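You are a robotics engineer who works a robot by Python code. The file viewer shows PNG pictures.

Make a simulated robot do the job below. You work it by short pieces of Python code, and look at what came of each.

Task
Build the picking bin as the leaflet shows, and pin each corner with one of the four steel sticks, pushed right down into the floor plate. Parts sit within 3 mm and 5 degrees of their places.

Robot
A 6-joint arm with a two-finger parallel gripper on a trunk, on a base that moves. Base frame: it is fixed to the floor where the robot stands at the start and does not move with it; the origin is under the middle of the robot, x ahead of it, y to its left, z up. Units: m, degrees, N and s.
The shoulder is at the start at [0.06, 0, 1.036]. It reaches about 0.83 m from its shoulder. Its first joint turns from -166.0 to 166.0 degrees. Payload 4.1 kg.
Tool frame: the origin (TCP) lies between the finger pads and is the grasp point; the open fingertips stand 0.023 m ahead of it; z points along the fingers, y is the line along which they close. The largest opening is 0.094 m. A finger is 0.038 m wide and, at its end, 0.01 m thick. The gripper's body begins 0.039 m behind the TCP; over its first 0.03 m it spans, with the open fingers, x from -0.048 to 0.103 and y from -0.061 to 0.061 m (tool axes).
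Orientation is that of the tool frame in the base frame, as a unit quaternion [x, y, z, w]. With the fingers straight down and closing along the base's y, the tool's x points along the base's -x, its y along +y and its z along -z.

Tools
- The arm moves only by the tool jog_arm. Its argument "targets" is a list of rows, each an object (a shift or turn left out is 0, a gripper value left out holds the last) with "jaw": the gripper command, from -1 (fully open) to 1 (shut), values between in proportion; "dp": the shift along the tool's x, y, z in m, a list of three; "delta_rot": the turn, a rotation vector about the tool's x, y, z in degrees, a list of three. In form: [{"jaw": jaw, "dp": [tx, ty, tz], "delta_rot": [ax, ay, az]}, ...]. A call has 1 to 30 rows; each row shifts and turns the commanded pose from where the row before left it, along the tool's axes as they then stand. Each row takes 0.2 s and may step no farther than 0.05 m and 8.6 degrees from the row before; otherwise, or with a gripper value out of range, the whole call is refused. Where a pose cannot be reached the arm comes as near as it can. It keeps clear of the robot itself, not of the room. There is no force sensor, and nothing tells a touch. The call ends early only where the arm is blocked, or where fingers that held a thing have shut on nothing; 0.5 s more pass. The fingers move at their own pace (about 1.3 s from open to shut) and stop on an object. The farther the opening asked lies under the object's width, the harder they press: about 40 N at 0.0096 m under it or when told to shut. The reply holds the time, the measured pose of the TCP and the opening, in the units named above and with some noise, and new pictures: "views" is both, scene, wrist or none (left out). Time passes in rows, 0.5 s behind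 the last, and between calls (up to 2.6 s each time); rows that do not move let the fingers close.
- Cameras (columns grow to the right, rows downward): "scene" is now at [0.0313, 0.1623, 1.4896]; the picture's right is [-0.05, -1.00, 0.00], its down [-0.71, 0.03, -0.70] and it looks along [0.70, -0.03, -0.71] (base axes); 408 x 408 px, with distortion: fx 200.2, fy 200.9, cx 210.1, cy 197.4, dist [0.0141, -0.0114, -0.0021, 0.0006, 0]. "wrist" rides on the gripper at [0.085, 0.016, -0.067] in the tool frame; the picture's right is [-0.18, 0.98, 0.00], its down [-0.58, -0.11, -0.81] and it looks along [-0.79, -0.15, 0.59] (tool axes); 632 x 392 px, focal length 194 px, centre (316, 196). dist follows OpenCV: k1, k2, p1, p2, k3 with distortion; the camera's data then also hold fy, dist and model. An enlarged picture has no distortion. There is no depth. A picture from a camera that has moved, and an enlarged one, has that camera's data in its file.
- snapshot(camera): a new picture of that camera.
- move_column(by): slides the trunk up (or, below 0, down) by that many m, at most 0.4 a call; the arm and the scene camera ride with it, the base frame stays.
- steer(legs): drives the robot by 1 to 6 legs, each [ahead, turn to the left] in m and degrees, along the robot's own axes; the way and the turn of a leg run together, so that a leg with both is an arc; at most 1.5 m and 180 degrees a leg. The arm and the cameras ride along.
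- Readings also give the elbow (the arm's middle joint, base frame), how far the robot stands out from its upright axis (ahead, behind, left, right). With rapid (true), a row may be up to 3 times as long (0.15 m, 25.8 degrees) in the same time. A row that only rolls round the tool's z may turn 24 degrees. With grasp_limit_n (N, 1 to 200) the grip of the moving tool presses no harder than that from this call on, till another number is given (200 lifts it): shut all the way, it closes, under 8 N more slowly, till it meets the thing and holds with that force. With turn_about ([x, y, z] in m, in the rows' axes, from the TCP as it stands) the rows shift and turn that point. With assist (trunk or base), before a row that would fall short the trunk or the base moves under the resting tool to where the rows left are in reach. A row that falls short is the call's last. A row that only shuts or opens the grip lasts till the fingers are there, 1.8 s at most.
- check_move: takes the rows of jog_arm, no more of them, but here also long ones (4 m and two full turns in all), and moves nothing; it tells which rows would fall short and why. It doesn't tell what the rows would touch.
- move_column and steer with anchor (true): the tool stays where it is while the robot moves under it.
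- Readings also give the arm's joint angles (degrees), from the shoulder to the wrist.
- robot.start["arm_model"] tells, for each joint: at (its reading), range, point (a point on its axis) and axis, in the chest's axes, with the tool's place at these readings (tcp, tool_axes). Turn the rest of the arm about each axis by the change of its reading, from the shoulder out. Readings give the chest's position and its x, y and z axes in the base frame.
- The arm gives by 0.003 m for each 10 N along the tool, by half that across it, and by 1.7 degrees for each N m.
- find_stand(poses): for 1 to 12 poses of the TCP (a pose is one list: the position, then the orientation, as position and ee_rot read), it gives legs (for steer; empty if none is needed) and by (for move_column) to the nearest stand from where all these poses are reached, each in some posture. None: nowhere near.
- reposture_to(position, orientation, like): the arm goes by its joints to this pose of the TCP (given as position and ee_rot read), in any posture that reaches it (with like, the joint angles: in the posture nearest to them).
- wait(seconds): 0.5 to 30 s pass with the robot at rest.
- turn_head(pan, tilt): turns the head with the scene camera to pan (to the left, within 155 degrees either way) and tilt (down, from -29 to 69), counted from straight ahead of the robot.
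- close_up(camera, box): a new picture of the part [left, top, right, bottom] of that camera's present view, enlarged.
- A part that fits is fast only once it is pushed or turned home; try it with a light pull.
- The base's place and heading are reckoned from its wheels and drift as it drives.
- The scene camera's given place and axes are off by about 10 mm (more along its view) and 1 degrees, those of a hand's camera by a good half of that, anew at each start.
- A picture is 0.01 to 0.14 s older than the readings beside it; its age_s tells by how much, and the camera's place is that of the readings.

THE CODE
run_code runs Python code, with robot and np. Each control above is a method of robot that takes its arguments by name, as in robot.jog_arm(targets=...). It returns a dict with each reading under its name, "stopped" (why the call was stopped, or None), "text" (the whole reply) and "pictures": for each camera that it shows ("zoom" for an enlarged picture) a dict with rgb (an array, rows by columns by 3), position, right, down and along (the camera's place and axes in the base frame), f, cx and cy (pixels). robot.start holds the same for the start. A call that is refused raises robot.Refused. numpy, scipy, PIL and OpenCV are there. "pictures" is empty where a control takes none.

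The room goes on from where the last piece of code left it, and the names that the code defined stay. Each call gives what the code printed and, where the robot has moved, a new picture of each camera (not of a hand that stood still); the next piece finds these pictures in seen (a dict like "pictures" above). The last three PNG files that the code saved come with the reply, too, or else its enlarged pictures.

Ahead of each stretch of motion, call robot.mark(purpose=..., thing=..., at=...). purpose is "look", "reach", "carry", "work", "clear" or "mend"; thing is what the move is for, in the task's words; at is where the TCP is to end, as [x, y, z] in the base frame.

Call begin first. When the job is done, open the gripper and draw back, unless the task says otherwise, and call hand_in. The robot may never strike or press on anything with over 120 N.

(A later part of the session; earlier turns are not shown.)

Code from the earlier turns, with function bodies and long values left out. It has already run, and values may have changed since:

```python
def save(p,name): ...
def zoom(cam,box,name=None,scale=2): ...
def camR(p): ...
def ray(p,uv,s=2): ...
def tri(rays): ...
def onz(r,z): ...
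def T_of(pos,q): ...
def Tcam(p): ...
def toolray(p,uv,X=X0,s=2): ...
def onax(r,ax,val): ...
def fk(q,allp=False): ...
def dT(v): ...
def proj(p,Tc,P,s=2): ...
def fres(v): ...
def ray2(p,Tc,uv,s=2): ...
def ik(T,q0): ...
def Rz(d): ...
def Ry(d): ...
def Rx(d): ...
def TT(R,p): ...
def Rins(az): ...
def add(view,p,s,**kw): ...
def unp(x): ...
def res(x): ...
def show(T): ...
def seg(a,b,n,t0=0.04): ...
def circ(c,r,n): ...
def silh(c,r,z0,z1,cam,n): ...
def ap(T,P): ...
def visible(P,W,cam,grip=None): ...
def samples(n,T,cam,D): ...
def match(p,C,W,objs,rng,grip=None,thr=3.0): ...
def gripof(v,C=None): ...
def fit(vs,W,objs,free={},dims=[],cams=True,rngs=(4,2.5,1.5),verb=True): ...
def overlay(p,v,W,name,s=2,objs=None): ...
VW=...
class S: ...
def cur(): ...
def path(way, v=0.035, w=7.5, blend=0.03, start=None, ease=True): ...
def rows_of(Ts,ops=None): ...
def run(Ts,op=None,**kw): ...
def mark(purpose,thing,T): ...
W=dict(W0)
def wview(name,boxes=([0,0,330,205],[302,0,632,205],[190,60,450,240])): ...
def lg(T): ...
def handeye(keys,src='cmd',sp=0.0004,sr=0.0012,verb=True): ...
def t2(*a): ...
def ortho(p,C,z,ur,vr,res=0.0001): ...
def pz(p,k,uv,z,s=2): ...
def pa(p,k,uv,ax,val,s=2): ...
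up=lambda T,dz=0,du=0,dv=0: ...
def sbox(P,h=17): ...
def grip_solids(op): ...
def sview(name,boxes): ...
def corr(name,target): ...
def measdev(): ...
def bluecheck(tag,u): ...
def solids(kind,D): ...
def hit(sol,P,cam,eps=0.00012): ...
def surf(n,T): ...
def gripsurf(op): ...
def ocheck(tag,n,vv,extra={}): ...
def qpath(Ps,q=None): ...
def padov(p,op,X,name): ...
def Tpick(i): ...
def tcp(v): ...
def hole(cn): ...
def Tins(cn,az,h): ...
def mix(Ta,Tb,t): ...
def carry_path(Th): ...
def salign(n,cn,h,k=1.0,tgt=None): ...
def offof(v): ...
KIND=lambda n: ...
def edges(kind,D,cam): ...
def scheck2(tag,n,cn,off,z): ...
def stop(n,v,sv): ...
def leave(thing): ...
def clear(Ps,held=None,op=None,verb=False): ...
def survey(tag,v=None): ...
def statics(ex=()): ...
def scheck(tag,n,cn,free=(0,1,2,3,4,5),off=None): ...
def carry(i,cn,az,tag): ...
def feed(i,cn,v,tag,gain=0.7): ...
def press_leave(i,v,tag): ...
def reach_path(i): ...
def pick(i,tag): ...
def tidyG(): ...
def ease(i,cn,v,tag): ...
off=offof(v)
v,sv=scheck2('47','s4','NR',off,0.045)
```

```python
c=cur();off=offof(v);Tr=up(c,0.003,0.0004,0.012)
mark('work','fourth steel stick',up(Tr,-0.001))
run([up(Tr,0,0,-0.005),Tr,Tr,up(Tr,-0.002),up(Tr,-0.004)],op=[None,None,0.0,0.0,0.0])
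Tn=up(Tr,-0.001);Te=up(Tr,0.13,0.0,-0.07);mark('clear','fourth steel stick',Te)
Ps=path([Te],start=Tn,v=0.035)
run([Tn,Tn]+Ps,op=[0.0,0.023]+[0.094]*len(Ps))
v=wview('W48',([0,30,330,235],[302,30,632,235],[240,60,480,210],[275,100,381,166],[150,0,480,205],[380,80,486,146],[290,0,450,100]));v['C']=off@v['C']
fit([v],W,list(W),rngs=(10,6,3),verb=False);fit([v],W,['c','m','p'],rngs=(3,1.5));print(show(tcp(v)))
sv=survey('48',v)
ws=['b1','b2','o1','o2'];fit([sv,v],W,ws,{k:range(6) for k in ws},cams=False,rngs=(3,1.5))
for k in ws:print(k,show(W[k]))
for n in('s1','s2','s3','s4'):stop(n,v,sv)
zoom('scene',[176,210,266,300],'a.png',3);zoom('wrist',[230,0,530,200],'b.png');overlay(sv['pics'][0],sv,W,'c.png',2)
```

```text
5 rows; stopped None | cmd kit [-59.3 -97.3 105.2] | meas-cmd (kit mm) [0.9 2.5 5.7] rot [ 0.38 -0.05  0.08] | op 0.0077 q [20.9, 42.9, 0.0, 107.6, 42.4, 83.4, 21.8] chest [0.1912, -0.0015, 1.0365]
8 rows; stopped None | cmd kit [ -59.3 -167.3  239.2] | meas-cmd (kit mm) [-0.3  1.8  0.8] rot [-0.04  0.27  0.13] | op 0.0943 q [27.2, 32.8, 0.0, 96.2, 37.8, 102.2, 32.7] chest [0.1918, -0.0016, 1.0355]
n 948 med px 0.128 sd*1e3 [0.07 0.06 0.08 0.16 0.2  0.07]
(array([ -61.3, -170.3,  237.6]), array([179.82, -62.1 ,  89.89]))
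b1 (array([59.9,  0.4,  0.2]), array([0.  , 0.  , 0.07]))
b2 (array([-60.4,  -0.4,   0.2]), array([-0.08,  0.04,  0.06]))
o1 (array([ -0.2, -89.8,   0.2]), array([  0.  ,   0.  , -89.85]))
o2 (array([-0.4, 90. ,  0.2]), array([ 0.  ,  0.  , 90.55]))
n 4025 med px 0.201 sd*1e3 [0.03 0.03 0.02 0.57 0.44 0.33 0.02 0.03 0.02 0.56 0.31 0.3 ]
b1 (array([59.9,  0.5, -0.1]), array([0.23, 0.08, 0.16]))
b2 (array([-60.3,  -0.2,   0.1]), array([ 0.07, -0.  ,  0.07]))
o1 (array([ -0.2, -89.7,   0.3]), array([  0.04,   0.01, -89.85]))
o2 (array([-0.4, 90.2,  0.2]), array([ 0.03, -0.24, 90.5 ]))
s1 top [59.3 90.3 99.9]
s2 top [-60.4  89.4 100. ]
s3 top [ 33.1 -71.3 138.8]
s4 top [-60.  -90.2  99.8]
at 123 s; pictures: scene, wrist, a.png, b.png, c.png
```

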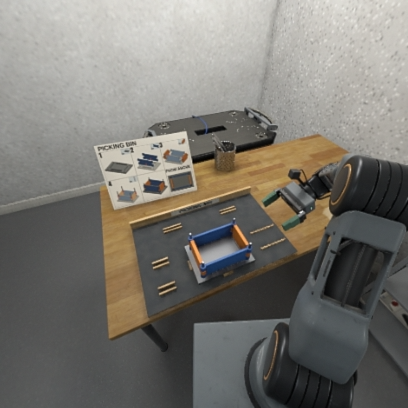

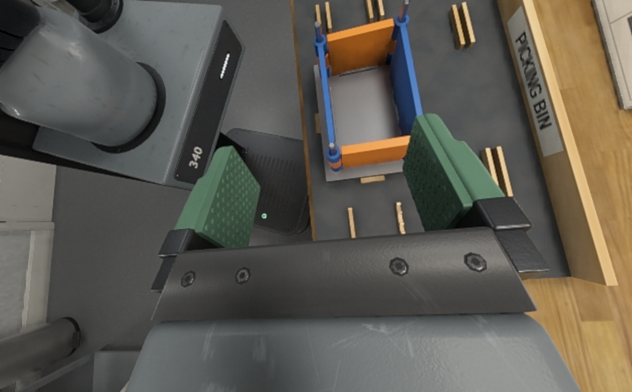

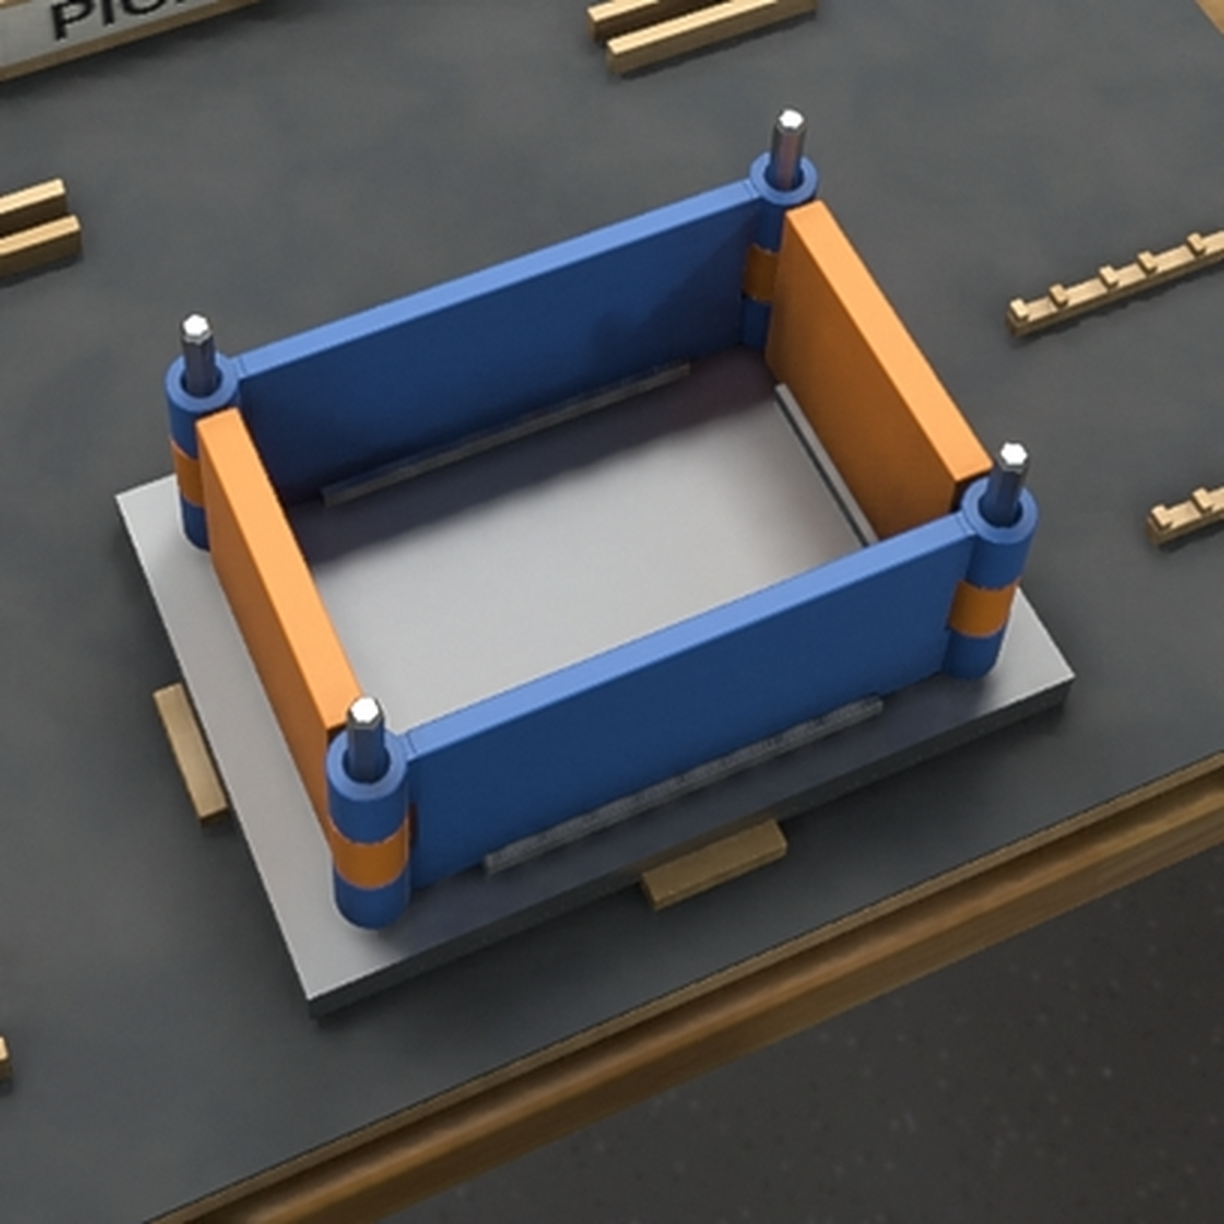

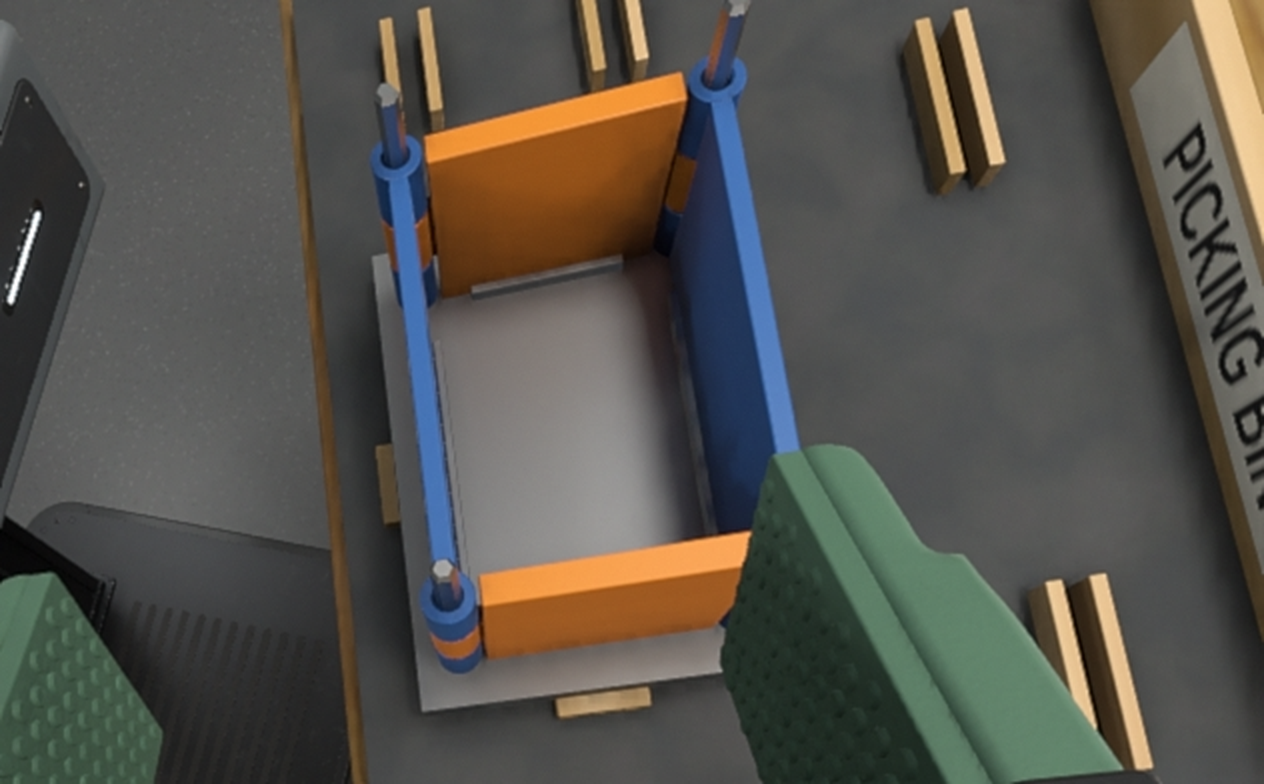

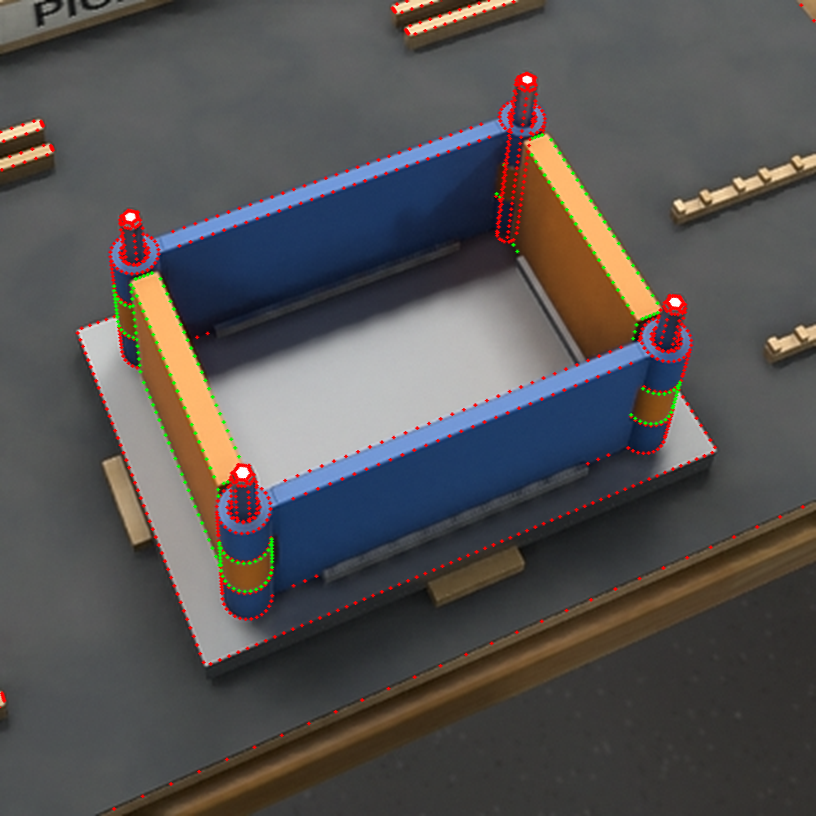

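```python
W['s3']=TT(W['s3'][:3,:3],[.0603,-.0896,.045])
fit([sv],W,['s3'],{'s3':(2,5)},cams=False,rngs=(5,3,1.5));print(np.round(ap(W['s3'],[0,0,.055])*1000,1))
v47=VW['W47'];v47b=dict(v47);fit([v47b,sv],W,['s3'],{'s3':(0,1,2,5)},cams=False,rngs=(5,3,1.5));print(np.round(ap(W['s3'],[0,0,.055])*1000,1))
overlay(sv['pics'][4],sv,W,'a.png',2)
```

```text
n 108 med px 0.249 sd*1e3 [ 0.08 37.6 ]
[ 60.2 -89.4  99.7]
n 151 med px 0.231 sd*1e3 [ 0.06  0.03  0.07 20.01]
[ 59.9 -89.3 100.2]
at 123 s; pictures: a.png
```

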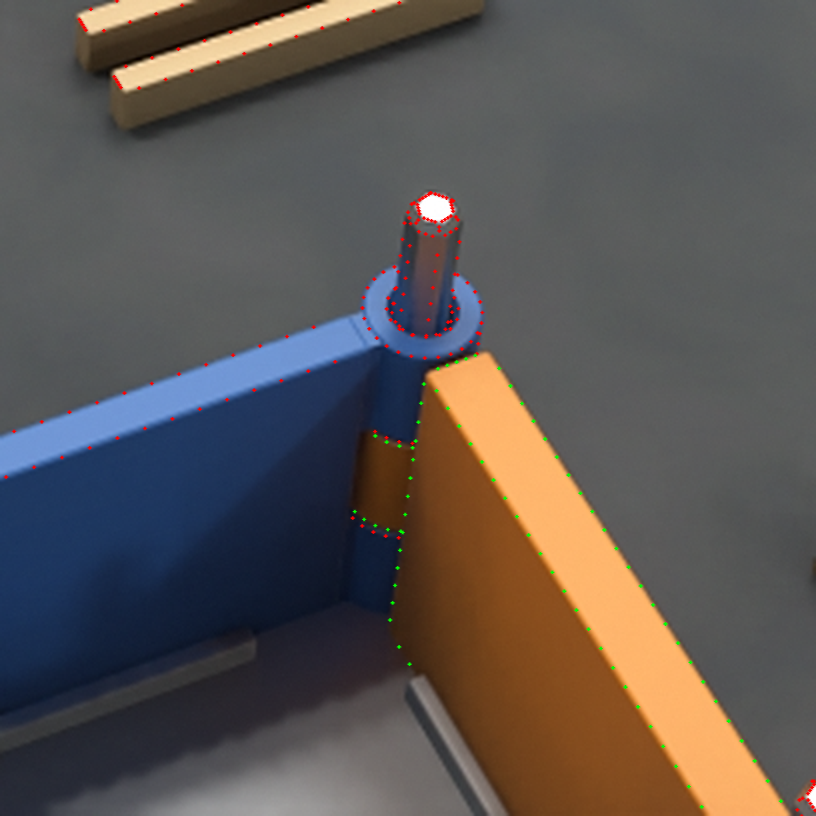

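Request:
hand_in()

```text
Handed in.
```

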